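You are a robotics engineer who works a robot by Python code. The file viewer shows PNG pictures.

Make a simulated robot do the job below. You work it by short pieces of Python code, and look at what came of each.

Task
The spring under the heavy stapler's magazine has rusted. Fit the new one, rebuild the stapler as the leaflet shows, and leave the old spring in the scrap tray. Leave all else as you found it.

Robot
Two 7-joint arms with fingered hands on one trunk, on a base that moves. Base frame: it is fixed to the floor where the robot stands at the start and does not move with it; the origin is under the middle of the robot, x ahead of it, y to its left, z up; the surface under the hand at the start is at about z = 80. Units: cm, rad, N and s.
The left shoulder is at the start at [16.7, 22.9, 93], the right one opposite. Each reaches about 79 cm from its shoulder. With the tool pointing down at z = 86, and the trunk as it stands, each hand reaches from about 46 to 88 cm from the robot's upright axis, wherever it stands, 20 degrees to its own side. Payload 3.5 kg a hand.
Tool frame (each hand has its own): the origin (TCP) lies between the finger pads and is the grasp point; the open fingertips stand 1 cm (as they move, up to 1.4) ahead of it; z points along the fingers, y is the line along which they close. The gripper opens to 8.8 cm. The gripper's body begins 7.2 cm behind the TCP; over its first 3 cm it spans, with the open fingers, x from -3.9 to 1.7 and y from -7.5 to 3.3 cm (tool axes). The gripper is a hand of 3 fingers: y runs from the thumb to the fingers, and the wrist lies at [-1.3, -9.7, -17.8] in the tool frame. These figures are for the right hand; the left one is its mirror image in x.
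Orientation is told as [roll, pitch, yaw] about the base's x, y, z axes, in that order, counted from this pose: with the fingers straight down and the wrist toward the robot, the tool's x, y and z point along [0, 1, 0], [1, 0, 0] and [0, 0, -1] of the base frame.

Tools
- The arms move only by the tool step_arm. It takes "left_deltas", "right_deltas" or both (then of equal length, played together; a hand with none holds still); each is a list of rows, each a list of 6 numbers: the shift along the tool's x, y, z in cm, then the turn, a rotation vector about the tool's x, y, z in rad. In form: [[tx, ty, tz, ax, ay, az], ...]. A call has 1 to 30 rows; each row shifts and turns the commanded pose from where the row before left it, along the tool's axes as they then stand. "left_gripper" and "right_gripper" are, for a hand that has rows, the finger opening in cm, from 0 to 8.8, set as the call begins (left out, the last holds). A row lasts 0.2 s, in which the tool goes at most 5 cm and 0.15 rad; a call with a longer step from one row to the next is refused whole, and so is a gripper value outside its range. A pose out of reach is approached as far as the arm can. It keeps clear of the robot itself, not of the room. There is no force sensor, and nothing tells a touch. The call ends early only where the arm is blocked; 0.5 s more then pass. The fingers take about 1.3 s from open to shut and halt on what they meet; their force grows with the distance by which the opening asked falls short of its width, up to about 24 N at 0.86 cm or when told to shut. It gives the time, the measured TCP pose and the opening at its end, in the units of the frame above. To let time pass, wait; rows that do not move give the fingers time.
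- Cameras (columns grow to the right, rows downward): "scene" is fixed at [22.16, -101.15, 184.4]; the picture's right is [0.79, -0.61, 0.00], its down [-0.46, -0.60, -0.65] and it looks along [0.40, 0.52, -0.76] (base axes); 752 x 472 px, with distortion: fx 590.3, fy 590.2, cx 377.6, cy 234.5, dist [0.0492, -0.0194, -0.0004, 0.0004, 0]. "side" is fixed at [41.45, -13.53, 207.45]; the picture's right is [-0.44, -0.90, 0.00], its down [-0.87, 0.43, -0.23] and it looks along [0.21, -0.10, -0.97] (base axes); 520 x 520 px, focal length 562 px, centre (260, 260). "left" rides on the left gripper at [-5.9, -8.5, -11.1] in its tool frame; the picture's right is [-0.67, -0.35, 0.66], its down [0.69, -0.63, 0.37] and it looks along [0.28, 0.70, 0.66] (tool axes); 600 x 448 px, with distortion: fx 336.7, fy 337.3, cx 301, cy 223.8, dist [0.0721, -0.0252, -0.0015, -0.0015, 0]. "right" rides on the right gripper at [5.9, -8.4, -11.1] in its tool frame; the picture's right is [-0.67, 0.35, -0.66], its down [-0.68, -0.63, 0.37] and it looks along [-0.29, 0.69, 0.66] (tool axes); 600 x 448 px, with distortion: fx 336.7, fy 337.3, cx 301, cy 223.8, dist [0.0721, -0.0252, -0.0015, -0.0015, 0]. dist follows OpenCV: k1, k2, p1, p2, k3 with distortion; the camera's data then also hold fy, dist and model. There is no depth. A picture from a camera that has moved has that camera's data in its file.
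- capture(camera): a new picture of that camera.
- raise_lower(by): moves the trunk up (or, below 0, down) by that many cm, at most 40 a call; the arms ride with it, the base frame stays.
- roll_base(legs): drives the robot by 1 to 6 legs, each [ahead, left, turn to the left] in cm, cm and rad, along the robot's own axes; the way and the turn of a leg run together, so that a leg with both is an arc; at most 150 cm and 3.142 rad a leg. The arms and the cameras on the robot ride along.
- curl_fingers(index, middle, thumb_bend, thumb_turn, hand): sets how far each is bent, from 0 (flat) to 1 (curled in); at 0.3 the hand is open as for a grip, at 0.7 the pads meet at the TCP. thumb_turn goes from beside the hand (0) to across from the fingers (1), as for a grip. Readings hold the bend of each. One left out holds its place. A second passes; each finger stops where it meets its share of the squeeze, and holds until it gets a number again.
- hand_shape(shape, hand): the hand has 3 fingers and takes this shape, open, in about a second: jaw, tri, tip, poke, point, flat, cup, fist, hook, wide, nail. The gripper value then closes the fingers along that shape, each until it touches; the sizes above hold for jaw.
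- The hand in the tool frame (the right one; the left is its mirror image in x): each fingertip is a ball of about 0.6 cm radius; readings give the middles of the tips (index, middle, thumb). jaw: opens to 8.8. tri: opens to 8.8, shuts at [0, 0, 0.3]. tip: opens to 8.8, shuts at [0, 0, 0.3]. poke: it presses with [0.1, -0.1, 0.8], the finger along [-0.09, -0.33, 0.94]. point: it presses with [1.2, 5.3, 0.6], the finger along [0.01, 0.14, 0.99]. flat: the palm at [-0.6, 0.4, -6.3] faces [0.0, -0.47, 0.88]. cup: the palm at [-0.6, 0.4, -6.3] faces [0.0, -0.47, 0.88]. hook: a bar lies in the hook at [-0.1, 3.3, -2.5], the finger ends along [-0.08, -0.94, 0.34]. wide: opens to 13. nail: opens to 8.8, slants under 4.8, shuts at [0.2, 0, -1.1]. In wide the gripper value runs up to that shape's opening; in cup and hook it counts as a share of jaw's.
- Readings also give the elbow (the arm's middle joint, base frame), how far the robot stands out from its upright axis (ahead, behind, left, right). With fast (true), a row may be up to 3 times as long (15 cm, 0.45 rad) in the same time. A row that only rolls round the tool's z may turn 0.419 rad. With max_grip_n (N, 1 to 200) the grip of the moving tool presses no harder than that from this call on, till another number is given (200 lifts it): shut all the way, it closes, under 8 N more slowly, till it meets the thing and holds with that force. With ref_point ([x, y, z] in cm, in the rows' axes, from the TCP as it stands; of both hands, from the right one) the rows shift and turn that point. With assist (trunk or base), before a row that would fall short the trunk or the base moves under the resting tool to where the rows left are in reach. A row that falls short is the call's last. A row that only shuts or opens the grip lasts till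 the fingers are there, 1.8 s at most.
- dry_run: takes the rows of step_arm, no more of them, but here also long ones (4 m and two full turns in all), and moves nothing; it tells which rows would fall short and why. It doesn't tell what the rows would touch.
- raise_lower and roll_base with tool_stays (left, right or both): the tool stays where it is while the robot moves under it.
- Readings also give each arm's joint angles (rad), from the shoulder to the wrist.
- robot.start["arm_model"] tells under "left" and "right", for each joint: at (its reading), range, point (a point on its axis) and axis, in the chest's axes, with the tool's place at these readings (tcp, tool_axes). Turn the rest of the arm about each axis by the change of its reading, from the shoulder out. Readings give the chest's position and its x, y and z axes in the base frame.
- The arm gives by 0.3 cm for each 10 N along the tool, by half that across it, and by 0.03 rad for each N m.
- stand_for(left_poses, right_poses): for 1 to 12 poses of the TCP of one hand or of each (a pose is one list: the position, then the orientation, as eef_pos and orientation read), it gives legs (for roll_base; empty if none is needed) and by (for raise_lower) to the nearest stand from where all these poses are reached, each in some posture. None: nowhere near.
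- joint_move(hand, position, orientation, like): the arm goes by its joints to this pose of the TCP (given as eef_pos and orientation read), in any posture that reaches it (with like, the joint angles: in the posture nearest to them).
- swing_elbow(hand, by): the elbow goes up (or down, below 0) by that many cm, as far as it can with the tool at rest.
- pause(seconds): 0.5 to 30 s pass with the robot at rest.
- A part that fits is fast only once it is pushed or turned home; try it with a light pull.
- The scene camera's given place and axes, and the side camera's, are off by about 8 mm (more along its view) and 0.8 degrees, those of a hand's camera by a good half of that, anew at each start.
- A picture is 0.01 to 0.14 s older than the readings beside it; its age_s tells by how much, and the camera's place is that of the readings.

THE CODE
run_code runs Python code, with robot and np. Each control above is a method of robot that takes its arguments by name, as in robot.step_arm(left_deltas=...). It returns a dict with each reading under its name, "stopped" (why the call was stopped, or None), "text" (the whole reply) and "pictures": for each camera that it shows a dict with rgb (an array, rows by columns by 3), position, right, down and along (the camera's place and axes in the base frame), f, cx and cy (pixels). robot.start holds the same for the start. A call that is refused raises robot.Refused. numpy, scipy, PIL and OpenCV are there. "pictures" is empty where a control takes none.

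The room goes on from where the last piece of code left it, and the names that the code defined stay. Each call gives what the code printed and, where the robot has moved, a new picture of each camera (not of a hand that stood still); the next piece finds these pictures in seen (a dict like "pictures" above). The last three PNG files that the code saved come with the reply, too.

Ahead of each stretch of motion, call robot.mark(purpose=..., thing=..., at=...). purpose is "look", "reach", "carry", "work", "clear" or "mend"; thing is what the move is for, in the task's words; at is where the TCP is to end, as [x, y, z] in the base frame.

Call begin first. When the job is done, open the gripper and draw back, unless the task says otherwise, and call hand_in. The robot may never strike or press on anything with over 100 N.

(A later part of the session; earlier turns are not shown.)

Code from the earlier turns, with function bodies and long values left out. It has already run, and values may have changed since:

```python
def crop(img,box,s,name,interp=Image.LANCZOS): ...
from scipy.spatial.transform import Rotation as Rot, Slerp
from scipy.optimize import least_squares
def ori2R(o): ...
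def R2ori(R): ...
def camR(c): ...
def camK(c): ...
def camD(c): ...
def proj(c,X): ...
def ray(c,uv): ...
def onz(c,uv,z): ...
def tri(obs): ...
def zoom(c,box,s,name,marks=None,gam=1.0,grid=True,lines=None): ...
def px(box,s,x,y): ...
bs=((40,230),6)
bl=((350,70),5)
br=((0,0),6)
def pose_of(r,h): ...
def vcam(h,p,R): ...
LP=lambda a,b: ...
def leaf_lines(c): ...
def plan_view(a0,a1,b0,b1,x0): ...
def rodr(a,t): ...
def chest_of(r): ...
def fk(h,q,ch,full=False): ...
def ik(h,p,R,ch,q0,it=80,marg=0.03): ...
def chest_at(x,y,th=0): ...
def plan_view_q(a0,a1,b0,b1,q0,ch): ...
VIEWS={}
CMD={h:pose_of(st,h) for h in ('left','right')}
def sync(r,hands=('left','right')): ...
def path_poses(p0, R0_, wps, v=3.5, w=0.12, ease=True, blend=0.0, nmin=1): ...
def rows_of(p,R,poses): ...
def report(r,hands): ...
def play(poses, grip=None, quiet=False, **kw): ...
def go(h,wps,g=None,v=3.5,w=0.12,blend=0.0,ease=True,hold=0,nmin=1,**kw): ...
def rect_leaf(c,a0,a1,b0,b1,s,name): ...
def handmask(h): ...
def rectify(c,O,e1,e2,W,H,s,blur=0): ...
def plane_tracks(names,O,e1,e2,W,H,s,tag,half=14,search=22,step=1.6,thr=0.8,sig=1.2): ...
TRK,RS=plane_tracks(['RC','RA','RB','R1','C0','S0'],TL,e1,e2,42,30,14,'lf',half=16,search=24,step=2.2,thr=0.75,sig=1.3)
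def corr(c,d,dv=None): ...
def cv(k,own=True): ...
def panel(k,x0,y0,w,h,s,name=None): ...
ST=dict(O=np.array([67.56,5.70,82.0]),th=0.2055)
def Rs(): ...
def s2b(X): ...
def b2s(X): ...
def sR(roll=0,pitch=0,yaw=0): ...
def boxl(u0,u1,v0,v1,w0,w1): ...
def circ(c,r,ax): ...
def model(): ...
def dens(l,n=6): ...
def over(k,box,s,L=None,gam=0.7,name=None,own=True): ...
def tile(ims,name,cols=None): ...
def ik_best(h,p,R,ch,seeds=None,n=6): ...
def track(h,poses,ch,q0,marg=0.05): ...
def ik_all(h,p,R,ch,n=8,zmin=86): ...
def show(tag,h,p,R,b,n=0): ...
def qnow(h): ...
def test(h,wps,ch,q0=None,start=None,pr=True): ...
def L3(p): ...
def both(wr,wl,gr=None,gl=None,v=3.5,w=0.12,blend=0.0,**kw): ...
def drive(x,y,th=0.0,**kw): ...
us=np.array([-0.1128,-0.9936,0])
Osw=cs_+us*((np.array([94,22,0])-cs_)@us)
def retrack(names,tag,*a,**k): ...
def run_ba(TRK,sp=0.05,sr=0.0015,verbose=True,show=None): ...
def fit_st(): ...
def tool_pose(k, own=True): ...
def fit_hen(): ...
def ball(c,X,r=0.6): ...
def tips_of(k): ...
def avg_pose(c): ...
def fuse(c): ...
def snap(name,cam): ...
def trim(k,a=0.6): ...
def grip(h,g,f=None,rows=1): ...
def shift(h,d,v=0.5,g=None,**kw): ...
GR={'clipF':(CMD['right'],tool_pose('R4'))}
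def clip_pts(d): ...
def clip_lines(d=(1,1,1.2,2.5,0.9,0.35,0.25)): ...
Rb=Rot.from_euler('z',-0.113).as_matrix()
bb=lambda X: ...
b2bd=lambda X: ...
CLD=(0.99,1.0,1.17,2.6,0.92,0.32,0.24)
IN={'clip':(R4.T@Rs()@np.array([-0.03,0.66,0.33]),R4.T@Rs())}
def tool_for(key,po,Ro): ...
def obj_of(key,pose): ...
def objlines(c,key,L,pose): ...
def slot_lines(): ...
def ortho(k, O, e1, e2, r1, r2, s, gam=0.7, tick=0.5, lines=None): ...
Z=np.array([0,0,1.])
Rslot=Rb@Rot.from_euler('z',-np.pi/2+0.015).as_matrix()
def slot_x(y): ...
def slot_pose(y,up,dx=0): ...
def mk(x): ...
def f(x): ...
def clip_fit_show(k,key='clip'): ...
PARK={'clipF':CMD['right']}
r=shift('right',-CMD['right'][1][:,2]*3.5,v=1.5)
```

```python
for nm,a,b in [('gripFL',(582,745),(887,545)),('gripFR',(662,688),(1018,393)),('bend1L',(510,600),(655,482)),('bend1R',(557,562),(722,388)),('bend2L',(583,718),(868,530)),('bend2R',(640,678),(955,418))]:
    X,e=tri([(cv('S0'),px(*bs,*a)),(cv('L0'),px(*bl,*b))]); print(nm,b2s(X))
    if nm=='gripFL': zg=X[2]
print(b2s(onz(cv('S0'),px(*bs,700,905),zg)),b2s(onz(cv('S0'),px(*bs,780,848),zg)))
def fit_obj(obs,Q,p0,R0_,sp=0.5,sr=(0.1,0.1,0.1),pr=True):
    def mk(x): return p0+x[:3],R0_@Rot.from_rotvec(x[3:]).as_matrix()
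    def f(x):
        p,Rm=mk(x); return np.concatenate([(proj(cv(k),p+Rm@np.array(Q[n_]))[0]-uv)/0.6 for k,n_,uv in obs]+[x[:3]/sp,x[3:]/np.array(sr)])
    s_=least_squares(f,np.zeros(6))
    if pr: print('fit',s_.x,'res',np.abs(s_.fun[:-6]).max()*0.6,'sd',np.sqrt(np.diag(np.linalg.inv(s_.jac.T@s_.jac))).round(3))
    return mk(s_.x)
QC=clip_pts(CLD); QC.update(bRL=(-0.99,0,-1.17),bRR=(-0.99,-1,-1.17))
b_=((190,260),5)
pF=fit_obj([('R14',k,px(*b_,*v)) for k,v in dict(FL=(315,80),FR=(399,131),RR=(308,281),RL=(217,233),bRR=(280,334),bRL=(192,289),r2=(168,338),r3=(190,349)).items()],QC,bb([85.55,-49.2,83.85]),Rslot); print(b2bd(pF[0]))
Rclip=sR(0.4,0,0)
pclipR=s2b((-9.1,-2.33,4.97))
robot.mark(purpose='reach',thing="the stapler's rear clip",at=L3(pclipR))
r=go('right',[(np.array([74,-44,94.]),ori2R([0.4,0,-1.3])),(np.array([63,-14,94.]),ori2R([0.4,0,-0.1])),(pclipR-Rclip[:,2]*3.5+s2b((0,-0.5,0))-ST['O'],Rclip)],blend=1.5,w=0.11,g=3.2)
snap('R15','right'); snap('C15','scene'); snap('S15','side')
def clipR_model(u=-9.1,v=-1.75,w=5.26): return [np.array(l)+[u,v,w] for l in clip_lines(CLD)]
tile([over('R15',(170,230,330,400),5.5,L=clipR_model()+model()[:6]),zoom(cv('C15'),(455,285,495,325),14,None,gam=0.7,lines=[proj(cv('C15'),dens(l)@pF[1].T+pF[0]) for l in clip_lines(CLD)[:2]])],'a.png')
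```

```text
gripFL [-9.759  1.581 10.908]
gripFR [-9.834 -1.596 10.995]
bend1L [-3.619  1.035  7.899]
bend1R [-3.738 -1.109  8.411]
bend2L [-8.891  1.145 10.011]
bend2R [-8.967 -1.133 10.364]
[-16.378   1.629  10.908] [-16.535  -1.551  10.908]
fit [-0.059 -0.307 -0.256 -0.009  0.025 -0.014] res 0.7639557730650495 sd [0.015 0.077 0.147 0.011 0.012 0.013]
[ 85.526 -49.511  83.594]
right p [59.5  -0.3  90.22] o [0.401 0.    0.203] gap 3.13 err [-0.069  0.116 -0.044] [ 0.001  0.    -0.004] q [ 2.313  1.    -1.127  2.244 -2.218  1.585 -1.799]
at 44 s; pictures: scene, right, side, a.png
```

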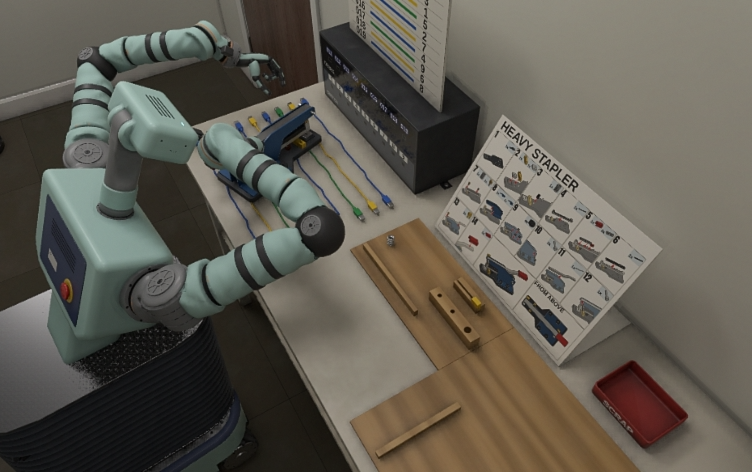

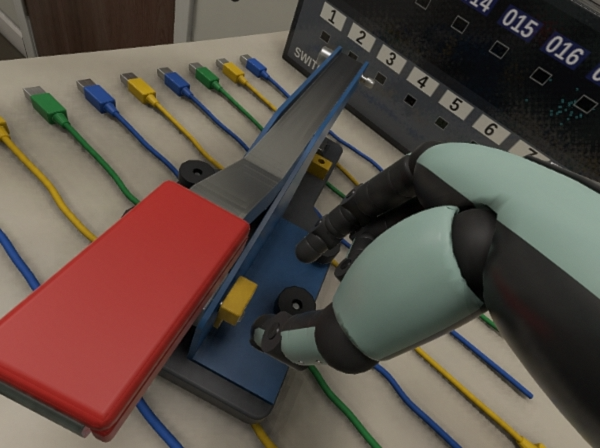

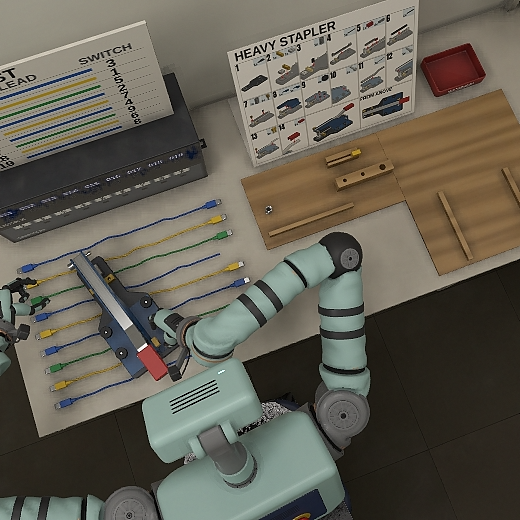

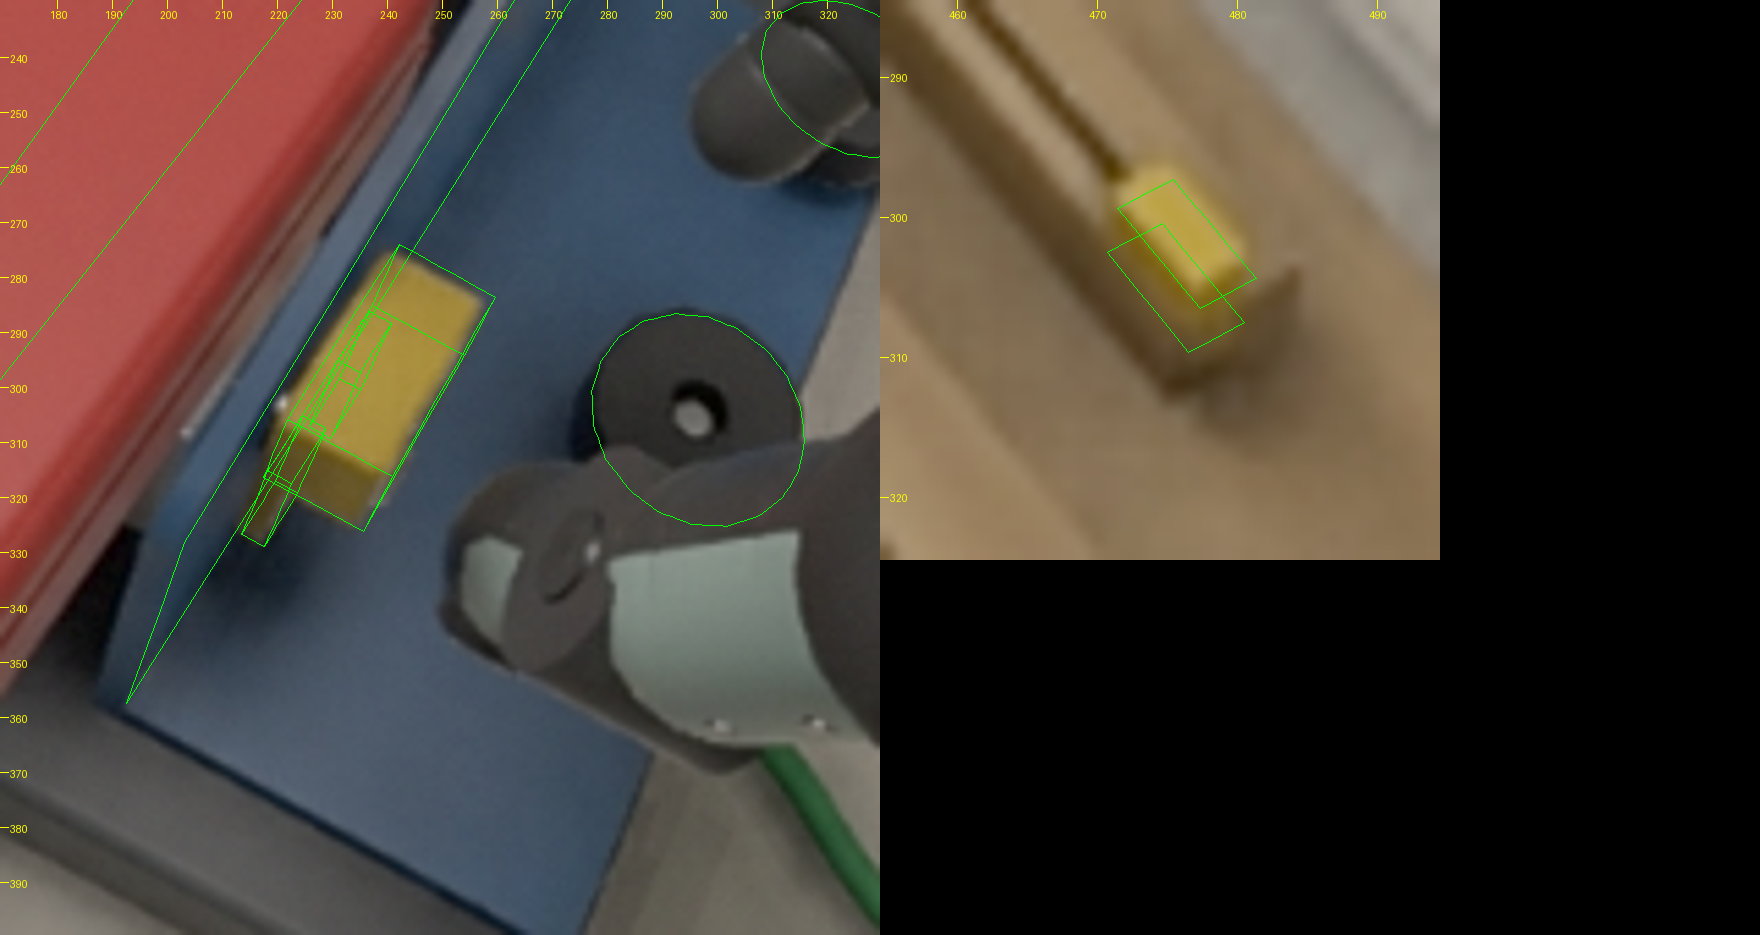

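```python
RS2=retrack(['L2','R2','R3','R15','L1','L0','R0'],'sw',Osw,us,np.array([0,0,-1.]),44,17,12,half=13,search=8,step=1.5,thr=0.8)
XP=run_ba(TRK,sp=0.04,sr=0.001,show=['R15']); fit_st()
b_=((170,230),5.5)
pc=fit_obj([('R15',k,px(*b_,*v)) for k,v in dict(FL=(392,248),FR=(486,300),RR=(377,471),RL=(277,419)).items()]+[('R0','FL',px(*br,38,526)),('R0','FR',px(*br,120,588))],QC,s2b((-9.1,-1.75,5.26)),Rs(),sr=(0.003,)*3); print(b2s(pc[0]))
cFh=np.mean([XP['clipF'+k] for k in('cFL','cRL')],0); print('front',b2s(cFh))
HOME={'clipR':b2s(pc[0]),'clipF':b2s(cFh)}
trim('R15',0.6)
Rclip=sR(0.4,0,0)
pclipR=pc[0]+Rs()@np.array([0,-0.52,-0.55])-Rclip@np.array([0.02,-0.1,0.3])
r=go('right',[(pclipR,Rclip)],v=1.2)
r=grip('right',0,20); snap('R16','right')
robot.mark(purpose='work',thing="the stapler's rear clip",at=L3(CMD['right'][0]+[0,0,2.2]))
r=shift('right',[0,0,0.6],v=0.25); r=shift('right',[0,0,1.5],v=0.6); snap('R17','right')
tile([clip_fit_show('R16'),clip_fit_show('R17')],'a.png')
```

```text
sw 50 Counter({'L0': 31, 'L2': 29, 'L1': 27, 'R0': 22, 'R15': 18, 'R2': 16, 'R3': 15})
left [-0.025 -0.362 -0.452] [2.4 0.4 2.2] +- [0.08 0.08 0.07] [1.5 1.6 1.2]
right [-0.104  0.246  0.605] [ 1.2 -2.   0.9] +- [0.06 0.06 0.05] [1.  1.2 1. ]
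R15 18 med 0.04 max 0.1 sw8 [ 0.02 -0.   -0.01  0.01  0.13 -0.4 ]
{'O': array([67.595,  5.55 , 82.094]), 'th': np.float64(0.20676192501306428)}
fit [ 0.19   0.126 -0.468  0.    -0.    -0.001] res 1.0848249302493258 sd [0.05  0.025 0.094 0.003 0.003 0.003]
[-8.889 -1.665  4.792]
front [14.716 -1.758  9.209]
trim right [ 0.05  0.08 -0.05] [ 0.3 -0.3 -4.4]
right p [59.47  1.54 86.57] o [0.402 0.001 0.211] gap 3.13 err [ 0.     0.066 -0.035] [0.002 0.001 0.004] q [ 2.269  0.922 -1.192  2.264 -2.335  1.562 -1.712]
right p [59.48  1.53 86.52] o [0.402 0.001 0.211] gap 1.41 err [ 0.01   0.056 -0.085] [0.002 0.001 0.004] q [ 2.269  0.922 -1.192  2.264 -2.335  1.562 -1.712]
tips [[0.05, 1.03, 0.31], [-0.64, -0.28, -4.37], [0.02, -1.55, 0.3]]
right p [59.59  1.4  87.13] o [0.402 0.001 0.211] gap 1.39 err [ 0.12  -0.074 -0.075] [0.002 0.001 0.004] q [ 2.278  0.927 -1.185  2.253 -2.318  1.564 -1.724]
right p [59.42  1.51 88.65] o [0.402 0.001 0.211] gap 1.39 err [-0.05   0.036 -0.055] [0.002 0.001 0.004] q [ 2.307  0.93  -1.164  2.229 -2.276  1.578 -1.752]
at 49 s; pictures: scene, right, side, a.png
```

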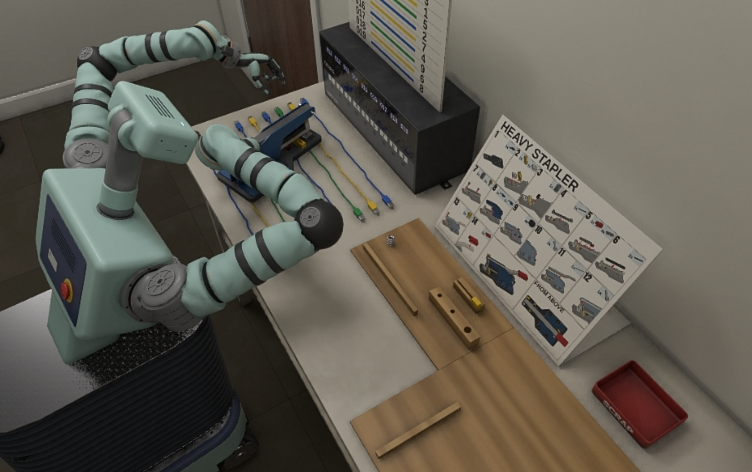

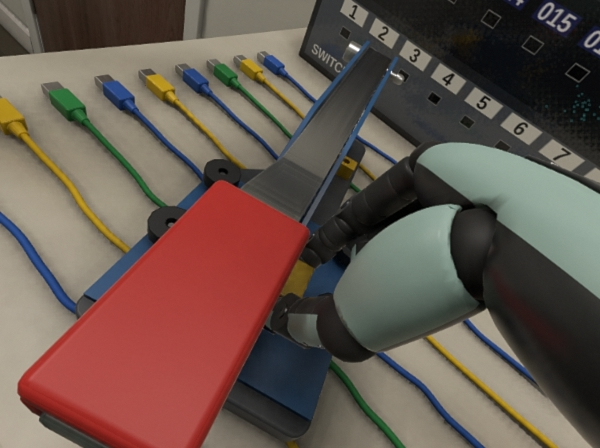

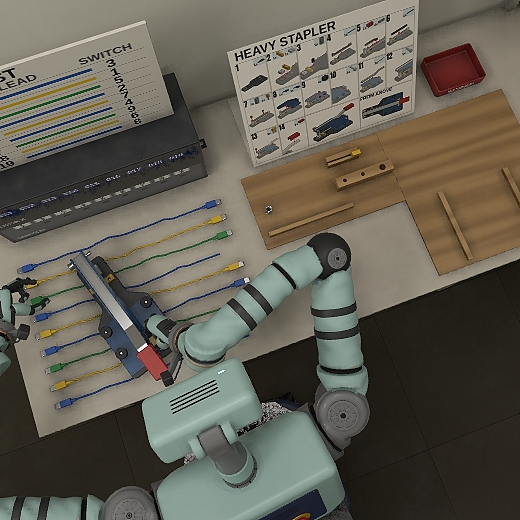

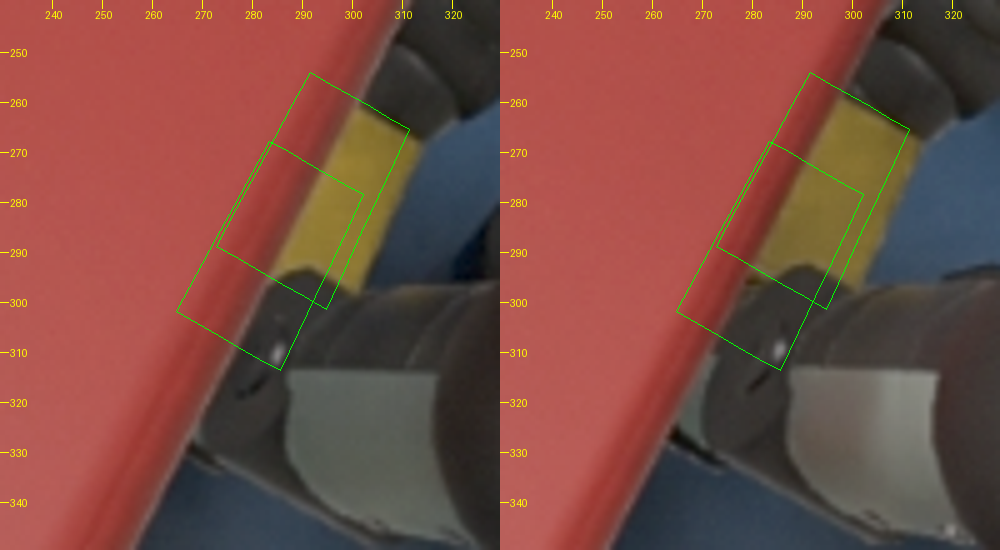

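```python
p16,R16=tool_pose('R16'); GR['clipR']=(p16,R16)
IN['clipF0']=IN['clip']
IN['clip']=(R16.T@(s2b(HOME['clipR'])-p16),R16.T@Rs()); print(IN['clip'][0],IN['clipF0'][0])
Rslot=Rb@Rot.from_euler('z',-np.pi/2+0.005).as_matrix()
def slot_x(y): return 85.39-0.005*(y+47)
tgt=slot_pose(-43.5,0.6)
robot.mark(purpose='carry',thing="the stapler's rear clip",at=L3(slot_pose(-43.5,-1.3)[0]))
r=go('right',[(CMD['right'][0]+Rs()@np.array([0,-3,2.]),Rclip),(np.array([68,-22,93.]),ori2R([0.4,0,-0.6])),(tgt[0]+[-0.5,2.5,3],tgt[1]),tgt],blend=1.0,w=0.11,max_grip_n=12)
snap('R18','right'); c=cv('R18'); print(b2bd(obj_of('clip',tool_pose('R18'))[0]))
tile([zoom(c,(235,240,325,350),6,None,gam=0.7),zoom(c,(235,240,325,350),6,None,gam=0.7,lines=objlines(c,'clip',clip_lines(CLD),tool_pose('R18'))),ortho('R18',Z*82.6,Rb[:,0],Rb[:,1],(83.5,87.5),(-41.5,-48.5),105)],'a.png')
```

```text
[ 0.682 -0.041 -0.047] [ 0.809 -0.027 -0.041]
right p [ 79.67 -52.81  85.39] o [ 0.402 -0.001 -1.671] gap 1.5 err [ 0.269  0.027 -0.1  ] [-0.002 -0.001  0.003] q [ 2.168  1.585 -1.545  1.571 -2.71   2.014 -1.597]
[ 85.738 -43.438  85.667]
at 54 s; pictures: scene, right, side, a.png
```

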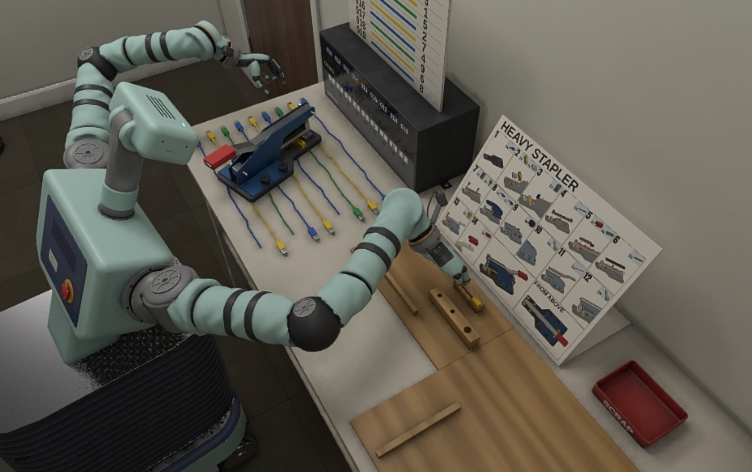

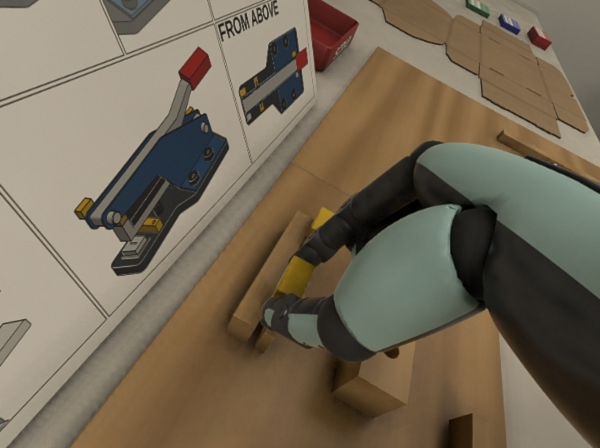

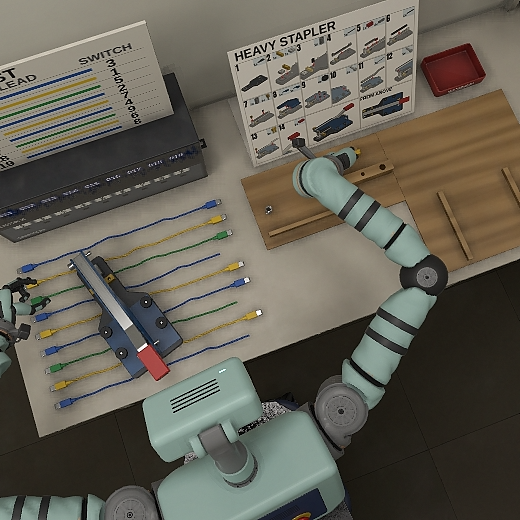

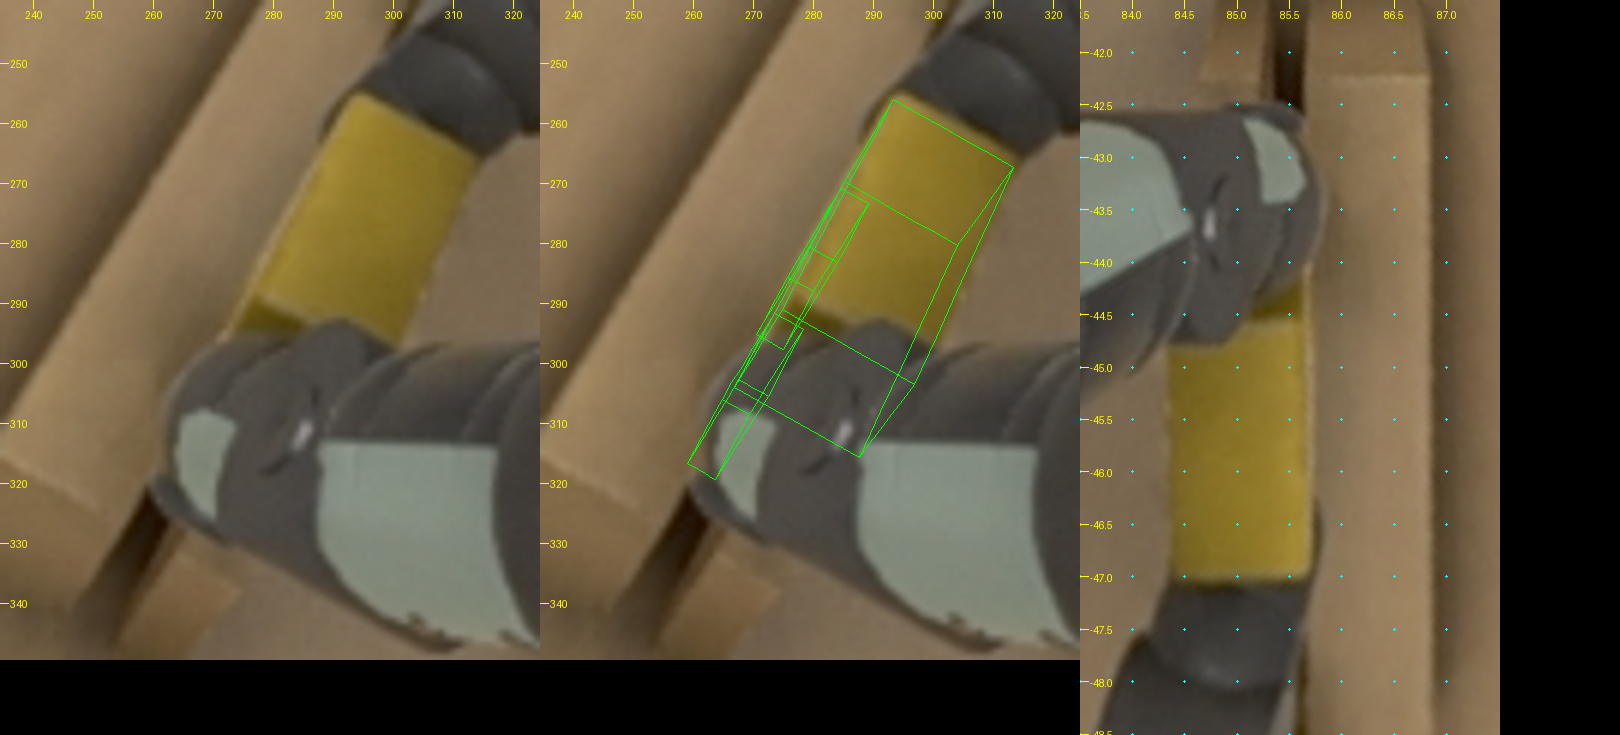

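```python
def nudge(h,d=(0,0,0),rv=(0,0,0),about=None):
    p,R=CMD[h]; Q=Rot.from_rotvec(rv).as_matrix(); a=p if about is None else np.array(about)
    return a+Q@(p-a)+np.array(d,float),Q@R
w1=nudge('right',bb([-0.2,0,-0.3]),(0,0,-0.022)); w2=(w1[0]+[0,0,-0.55],w1[1])
r=go('right',[w1,w2],v=0.2)
snap('R19','right'); c=cv('R19'); print(b2bd(obj_of('clip',tool_pose('R19'))[0]))
tile([zoom(c,(235,240,325,350),6,None,gam=0.7,lines=objlines(c,'clip',clip_lines(CLD)[:2],tool_pose('R19'))),ortho('R19',Z*82.6,Rb[:,0],Rb[:,1],(83.5,87.5),(-41.5,-48),100)],'a.png')
```

```text
right p [ 79.28 -52.78  84.57] o [ 0.397 -0.002 -1.693] gap 1.5 err [ 0.077  0.034 -0.07 ] [-0.002  0.004  0.003] q [ 2.154  1.581 -1.55   1.578 -2.714  2.021 -1.569]
[ 85.471 -43.535  84.87 ]
at 56 s; pictures: scene, right, side, a.png
```

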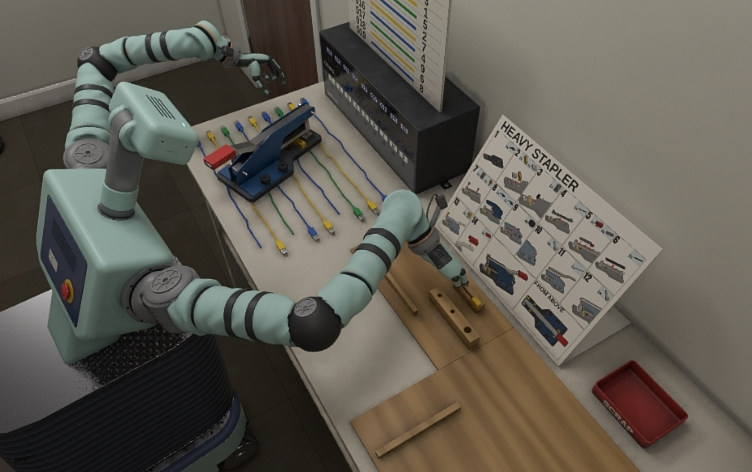

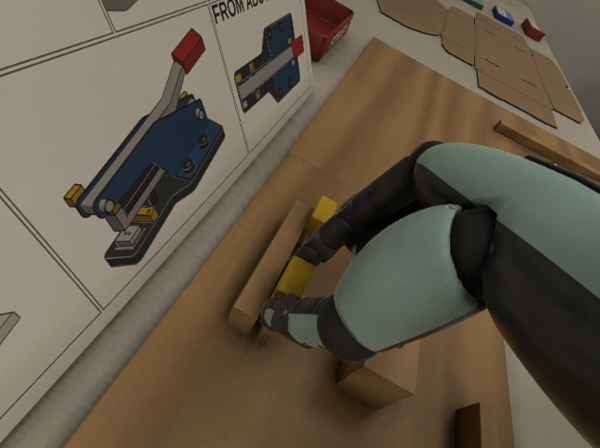

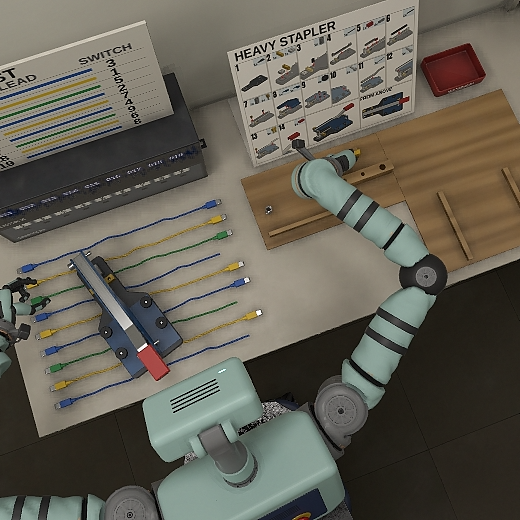

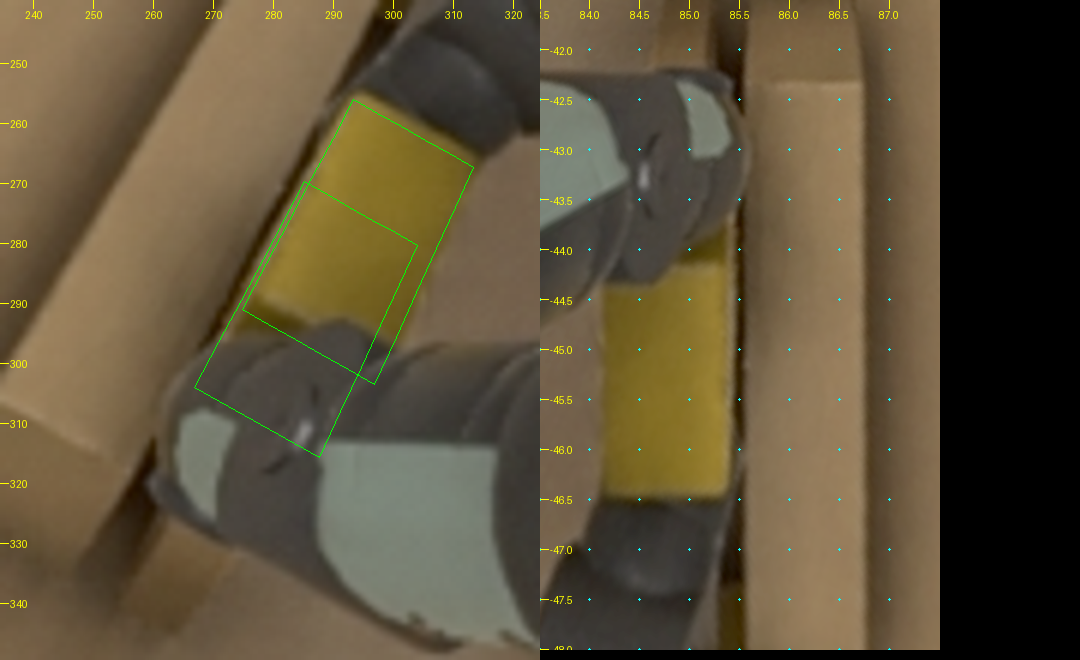

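```python
def ymask(c,box=(255,250,325,310)):
    im=c['rgb'][box[1]:box[3],box[0]:box[2]].astype(float); m=(im[...,2]<0.42*im[...,1])&(im[...,0]>50)&(im[...,1]>0.65*im[...,0])
    ys,xs=np.nonzero(m); return np.array([xs.mean(),ys.mean(),len(xs)])
ref=ymask(VIEWS['R19']); ok=True
for dz in (0.45,0.45):
    r=shift('right',bb([0.01,0,-dz]),v=0.25); d=ymask(snap('R20','right'))-ref; print(d)
    if np.abs(d[:2]).max()>1.5: ok=False; break
if ok:
    PARK['clipR']=CMD['right']
    robot.mark(purpose='clear',thing="the stapler's rear clip",at=L3(CMD['right'][0]-CMD['right'][1][:,2]*3.5))
    r=grip('right',3.0)
    r=shift('right',-CMD['right'][1][:,2]*3.5,v=1.5); snap('R21','right')
    zoom(cv('R21'),(190,210,330,380),5,'a.png',gam=0.7)
```

```text
right p [ 79.34 -52.59  84.13] o [ 0.4   -0.002 -1.689] gap 1.5 err [ 0.127  0.226 -0.06 ] [-0.003  0.001  0.007] q [ 2.143  1.583 -1.548  1.581 -2.712  2.011 -1.557]
[-0.415  0.274 14.   ]
right p [ 79.36 -52.74  83.73] o [ 0.399 -0.001 -1.692] gap 1.5 err [ 0.137  0.077 -0.01 ] [-0.002  0.002  0.004] q [ 2.131  1.583 -1.546  1.587 -2.71   2.    -1.543]
[-0.52   0.299 29.   ]
right p [ 79.35 -52.73  83.71] o [ 0.399 -0.001 -1.692] gap 3.34 err [ 0.127  0.087 -0.03 ] [-0.002  0.002  0.004] q [ 2.131  1.581 -1.546  1.585 -2.71   2.002 -1.543]
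tips [[0.01, 2.42, 0.42], [-0.81, -0.32, -4.01], [-0.02, -2.2, 0.3]]
right p [ 78.19 -52.61  86.85] o [ 0.399 -0.001 -1.692] gap 2.88 err [ 0.322  0.039 -0.113] [-0.002  0.002  0.004] q [ 2.215  1.614 -1.553  1.614 -2.74   2.096 -1.632]
at 60 s; pictures: scene, right, side, a.png
```

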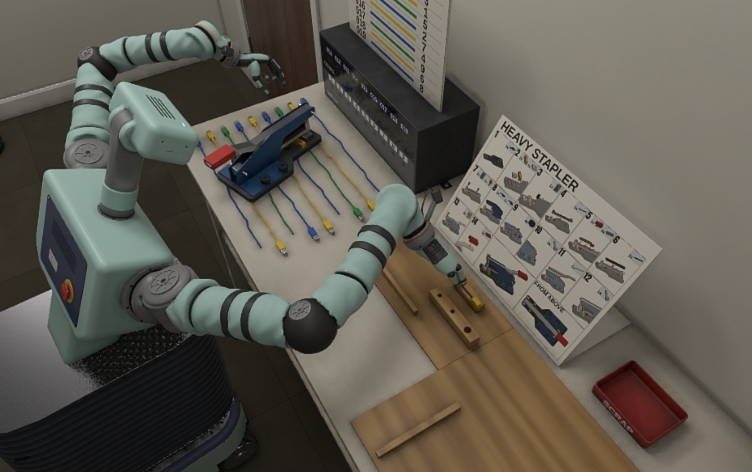

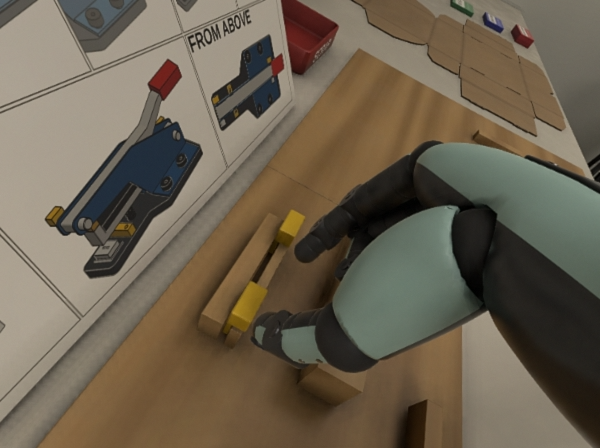

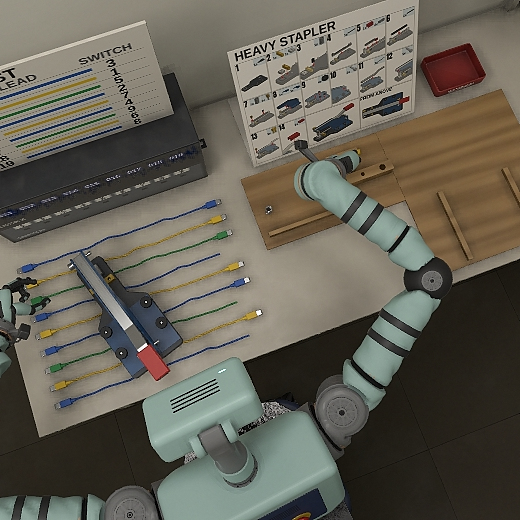

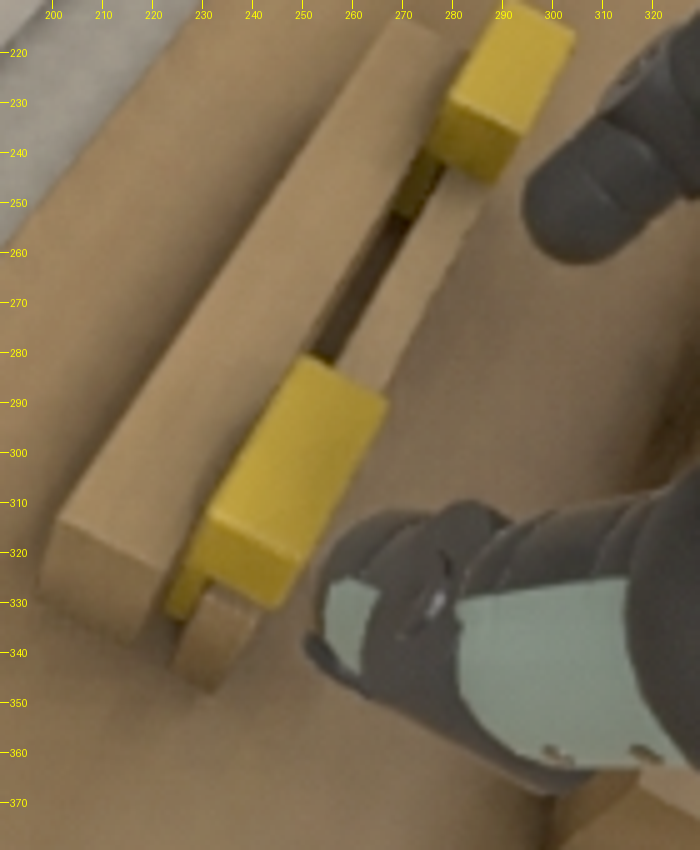

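```python
def cyl(c,r,v0,v1): return [circ((c[0],v0,c[1]),r,1),circ((c[0],v1,c[1]),r,1)]
Lm=cyl((14.72,7.45),0.7,1.55,2.55)+cyl((14.72,7.45),0.35,-1.55,-2.7)+[[(15.9,v,8.45),(5,v,8.5)] for v in(1.55,1.25,-1.25,-1.55)]
tile([over('L2',(405,215,485,295),7,L=Lm),over('R3',(165,215,245,295),7,L=Lm),over('R6',(205,270,285,350),7,L=Lm),
      over('L0',(505,180,575,250),8,L=cyl((-8.9,3.1),0.7,1.55,2.55)+cyl((-8.9,3.5),0.7,2.55,2.55)[:1]),over('C15',(222,152,257,187),16,L=cyl((-8.9,3.1),0.35,-1.55,-2.7)+cyl((-8.9,3.1),0.7,1.55,2.55)),over('R15',(310,35,390,115),7,L=Lm)],'a.png',3)
```

```text
at 60 s; pictures: a.png
```

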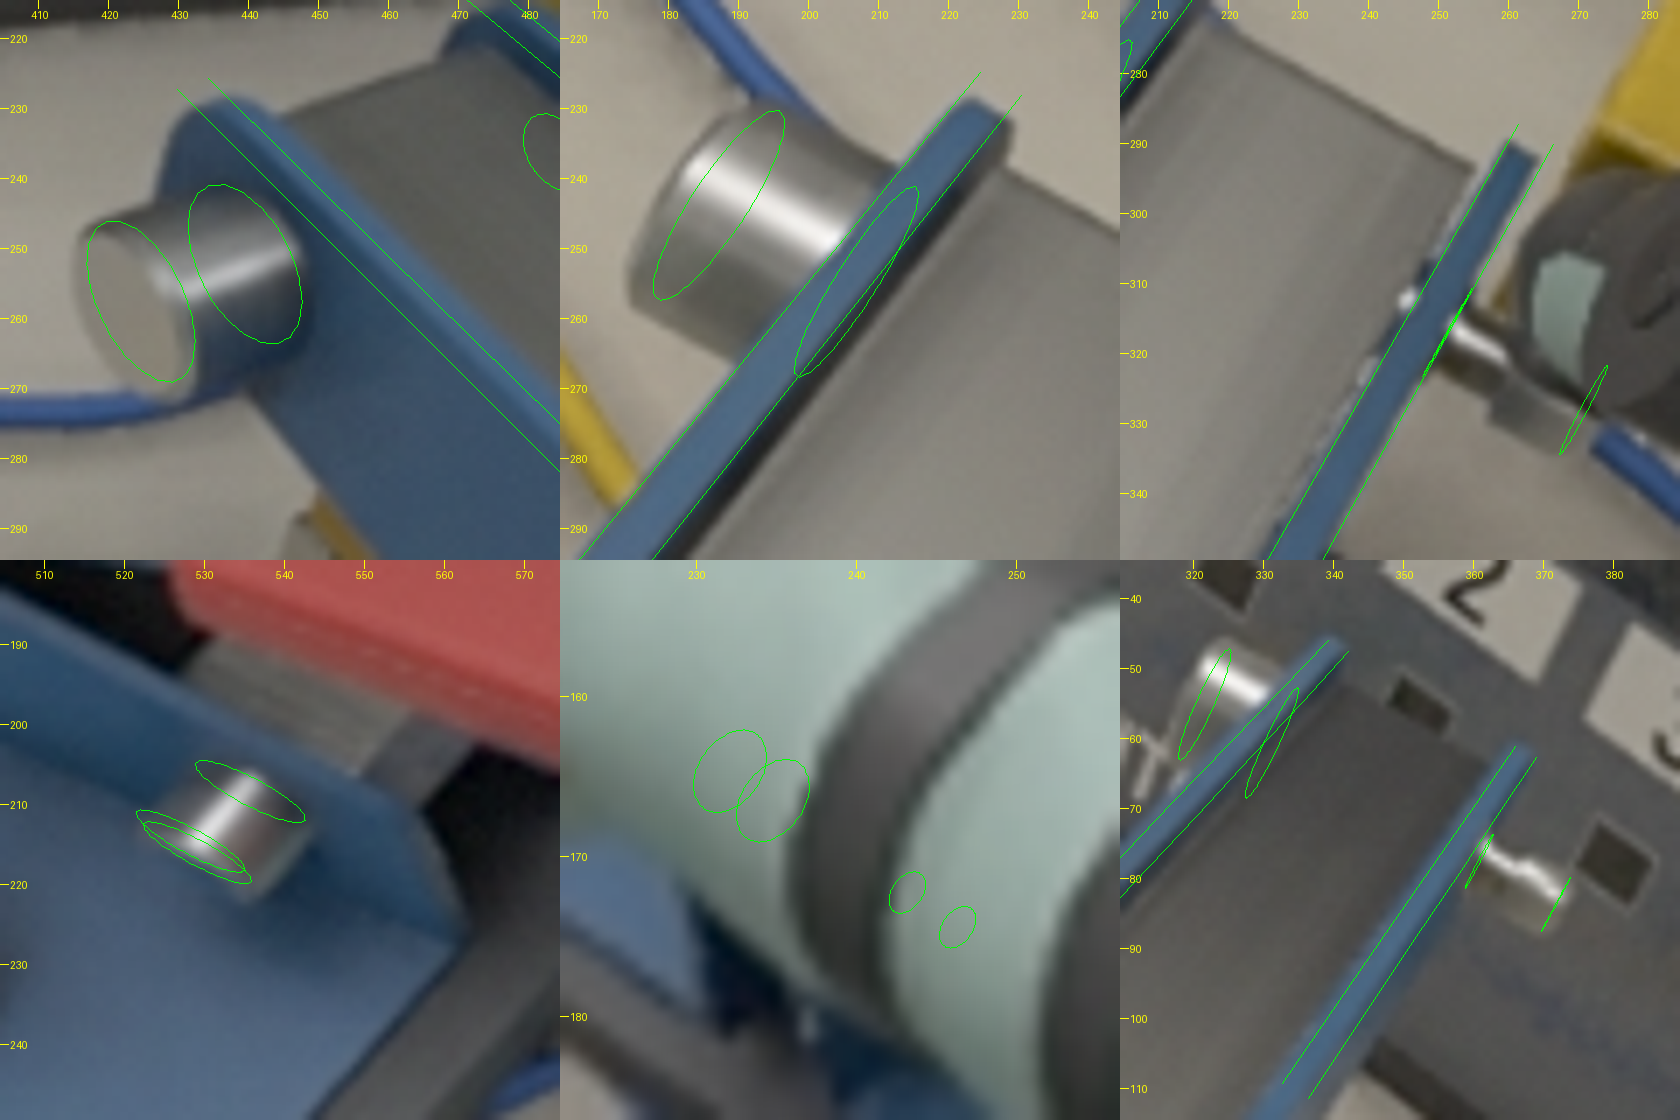

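```python
Rpin=sR(-0.8,0,0)
def pin_grasp(u,w,v=2.28): return s2b((u,v,w))-Rpin@np.array([0.0,-0.07,0.27])
HOME['pinF']=np.array([14.70,1.5,7.42])
ppinF=pin_grasp(14.70,7.42)
robot.mark(purpose='reach',thing="the stapler's front pin",at=L3(ppinF))
OBS=(np.array([74,-25,93.]),ori2R([0.7,0,0.0]))
r=both([(np.array([75,-42,93.]),ori2R([0.5,0,-1.0])),OBS],[(ppinF+Rs()@np.array([0,2.0,0.8]),Rpin)],gl=2.8,blend=1.5)
snap('L22','left'); trim('L22',0.6)
Lm=cyl((14.70,7.42),0.8,1.5,2.7)
tile([over('L22',(270,220,390,340),6,L=Lm)],'a.png')
```

```text
right p [ 74.16 -24.97  92.91] o [0.699 0.003 0.003] gap 2.87 err [ 0.16  0.03 -0.09] [-0.001  0.003  0.003] q [ 2.107  1.717 -1.278  1.929 -1.491  0.956 -2.423]
left p [81.26 12.97 90.47] o [-0.799 -0.005  0.206] gap 2.68 err [ 0.128  0.009 -0.033] [ 0.002 -0.005 -0.001] q [ 1.915  1.489 -1.124  1.833  1.717 -0.899  1.665]
trim left [ 0.15  0.04 -0.1 ] [ 2.2 -2.9 -1.5]
at 64 s; pictures: scene, right, left, side, a.png
```

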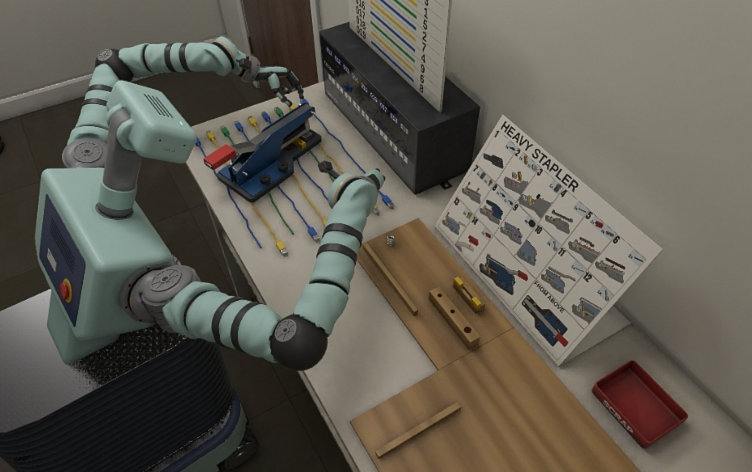

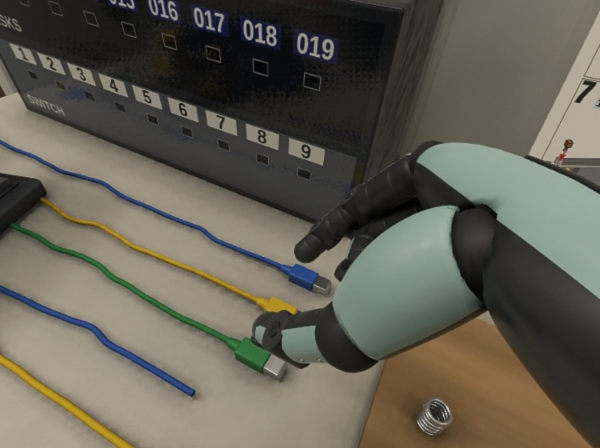

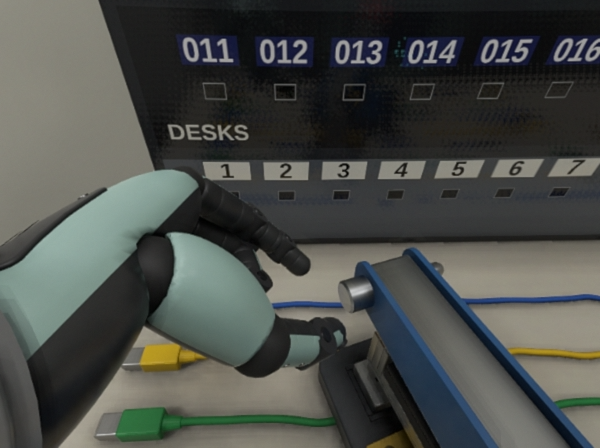

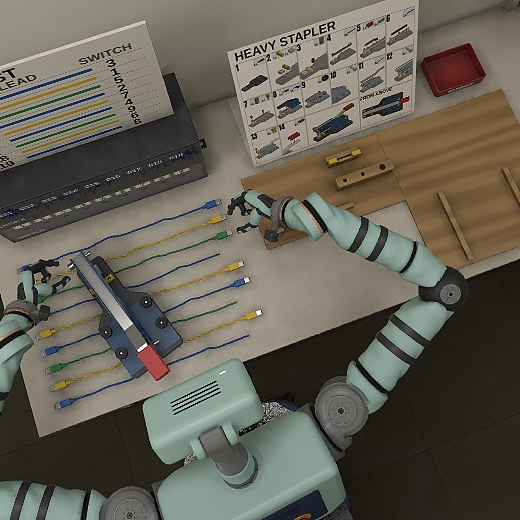

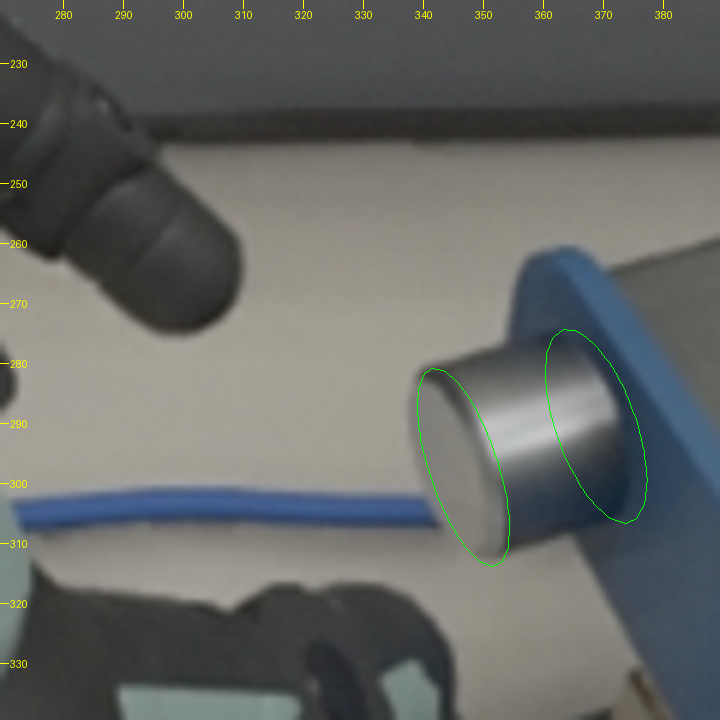

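```python
ppinF=pin_grasp(14.70,7.42,2.25)
r=go('left',[(ppinF,Rpin)],v=0.8)
r=grip('left',0,20); snap('L23','left'); snap('S23','side')
Vv=Rs()[:,1]
robot.mark(purpose='work',thing="the stapler's front pin",at=L3(CMD['left'][0]+Vv*5))
r=shift('left',Vv*0.6,v=0.2); snap('L24','left'); print(r['left_fingertips'],b2s(tips_of('L23')[[0,2]]))
tile([over(k,(280,230,410,360),5,L=cyl((14.70,7.42),0.8,1.6+d,2.72+d)+[[(15.7,v,8.47),(5,v,8.5)] for v in(1.5,-1.5)]) for k,d in(('L23',0),('L24',0.6))],'a.png')
```

```text
left p [81.34 11.01 89.66] o [-0.805  0.005  0.205] gap 2.68 err [-0.209  0.036 -0.043] [-0.006  0.004 -0.002] q [ 1.92   1.436 -1.134  1.836  1.655 -0.908  1.74 ]
left p [81.39 11.06 89.64] o [-0.802  0.002  0.206] gap 0.87 err [-0.159  0.086 -0.063] [-0.002  0.002 -0.001] q [ 1.92   1.436 -1.134  1.836  1.653 -0.908  1.742]
tips [[-0.11, 0.85, 0.31], [0.67, -0.22, -4.42], [-0.02, -1.28, 0.22]]
left p [81.37 11.6  89.75] o [-0.802  0.002  0.206] gap 0.88 err [-0.056  0.039  0.047] [-0.002  0.002 -0.001] q [ 1.913  1.454 -1.129  1.838  1.669 -0.902  1.721]
[[-0.11, 0.85, 0.31], [0.73, -0.16, -4.94], [-0.02, -1.28, 0.22]] [[15.511  2.205  7.478]
 [13.381  2.333  7.484]]
at 69 s; pictures: scene, left, side, a.png
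```

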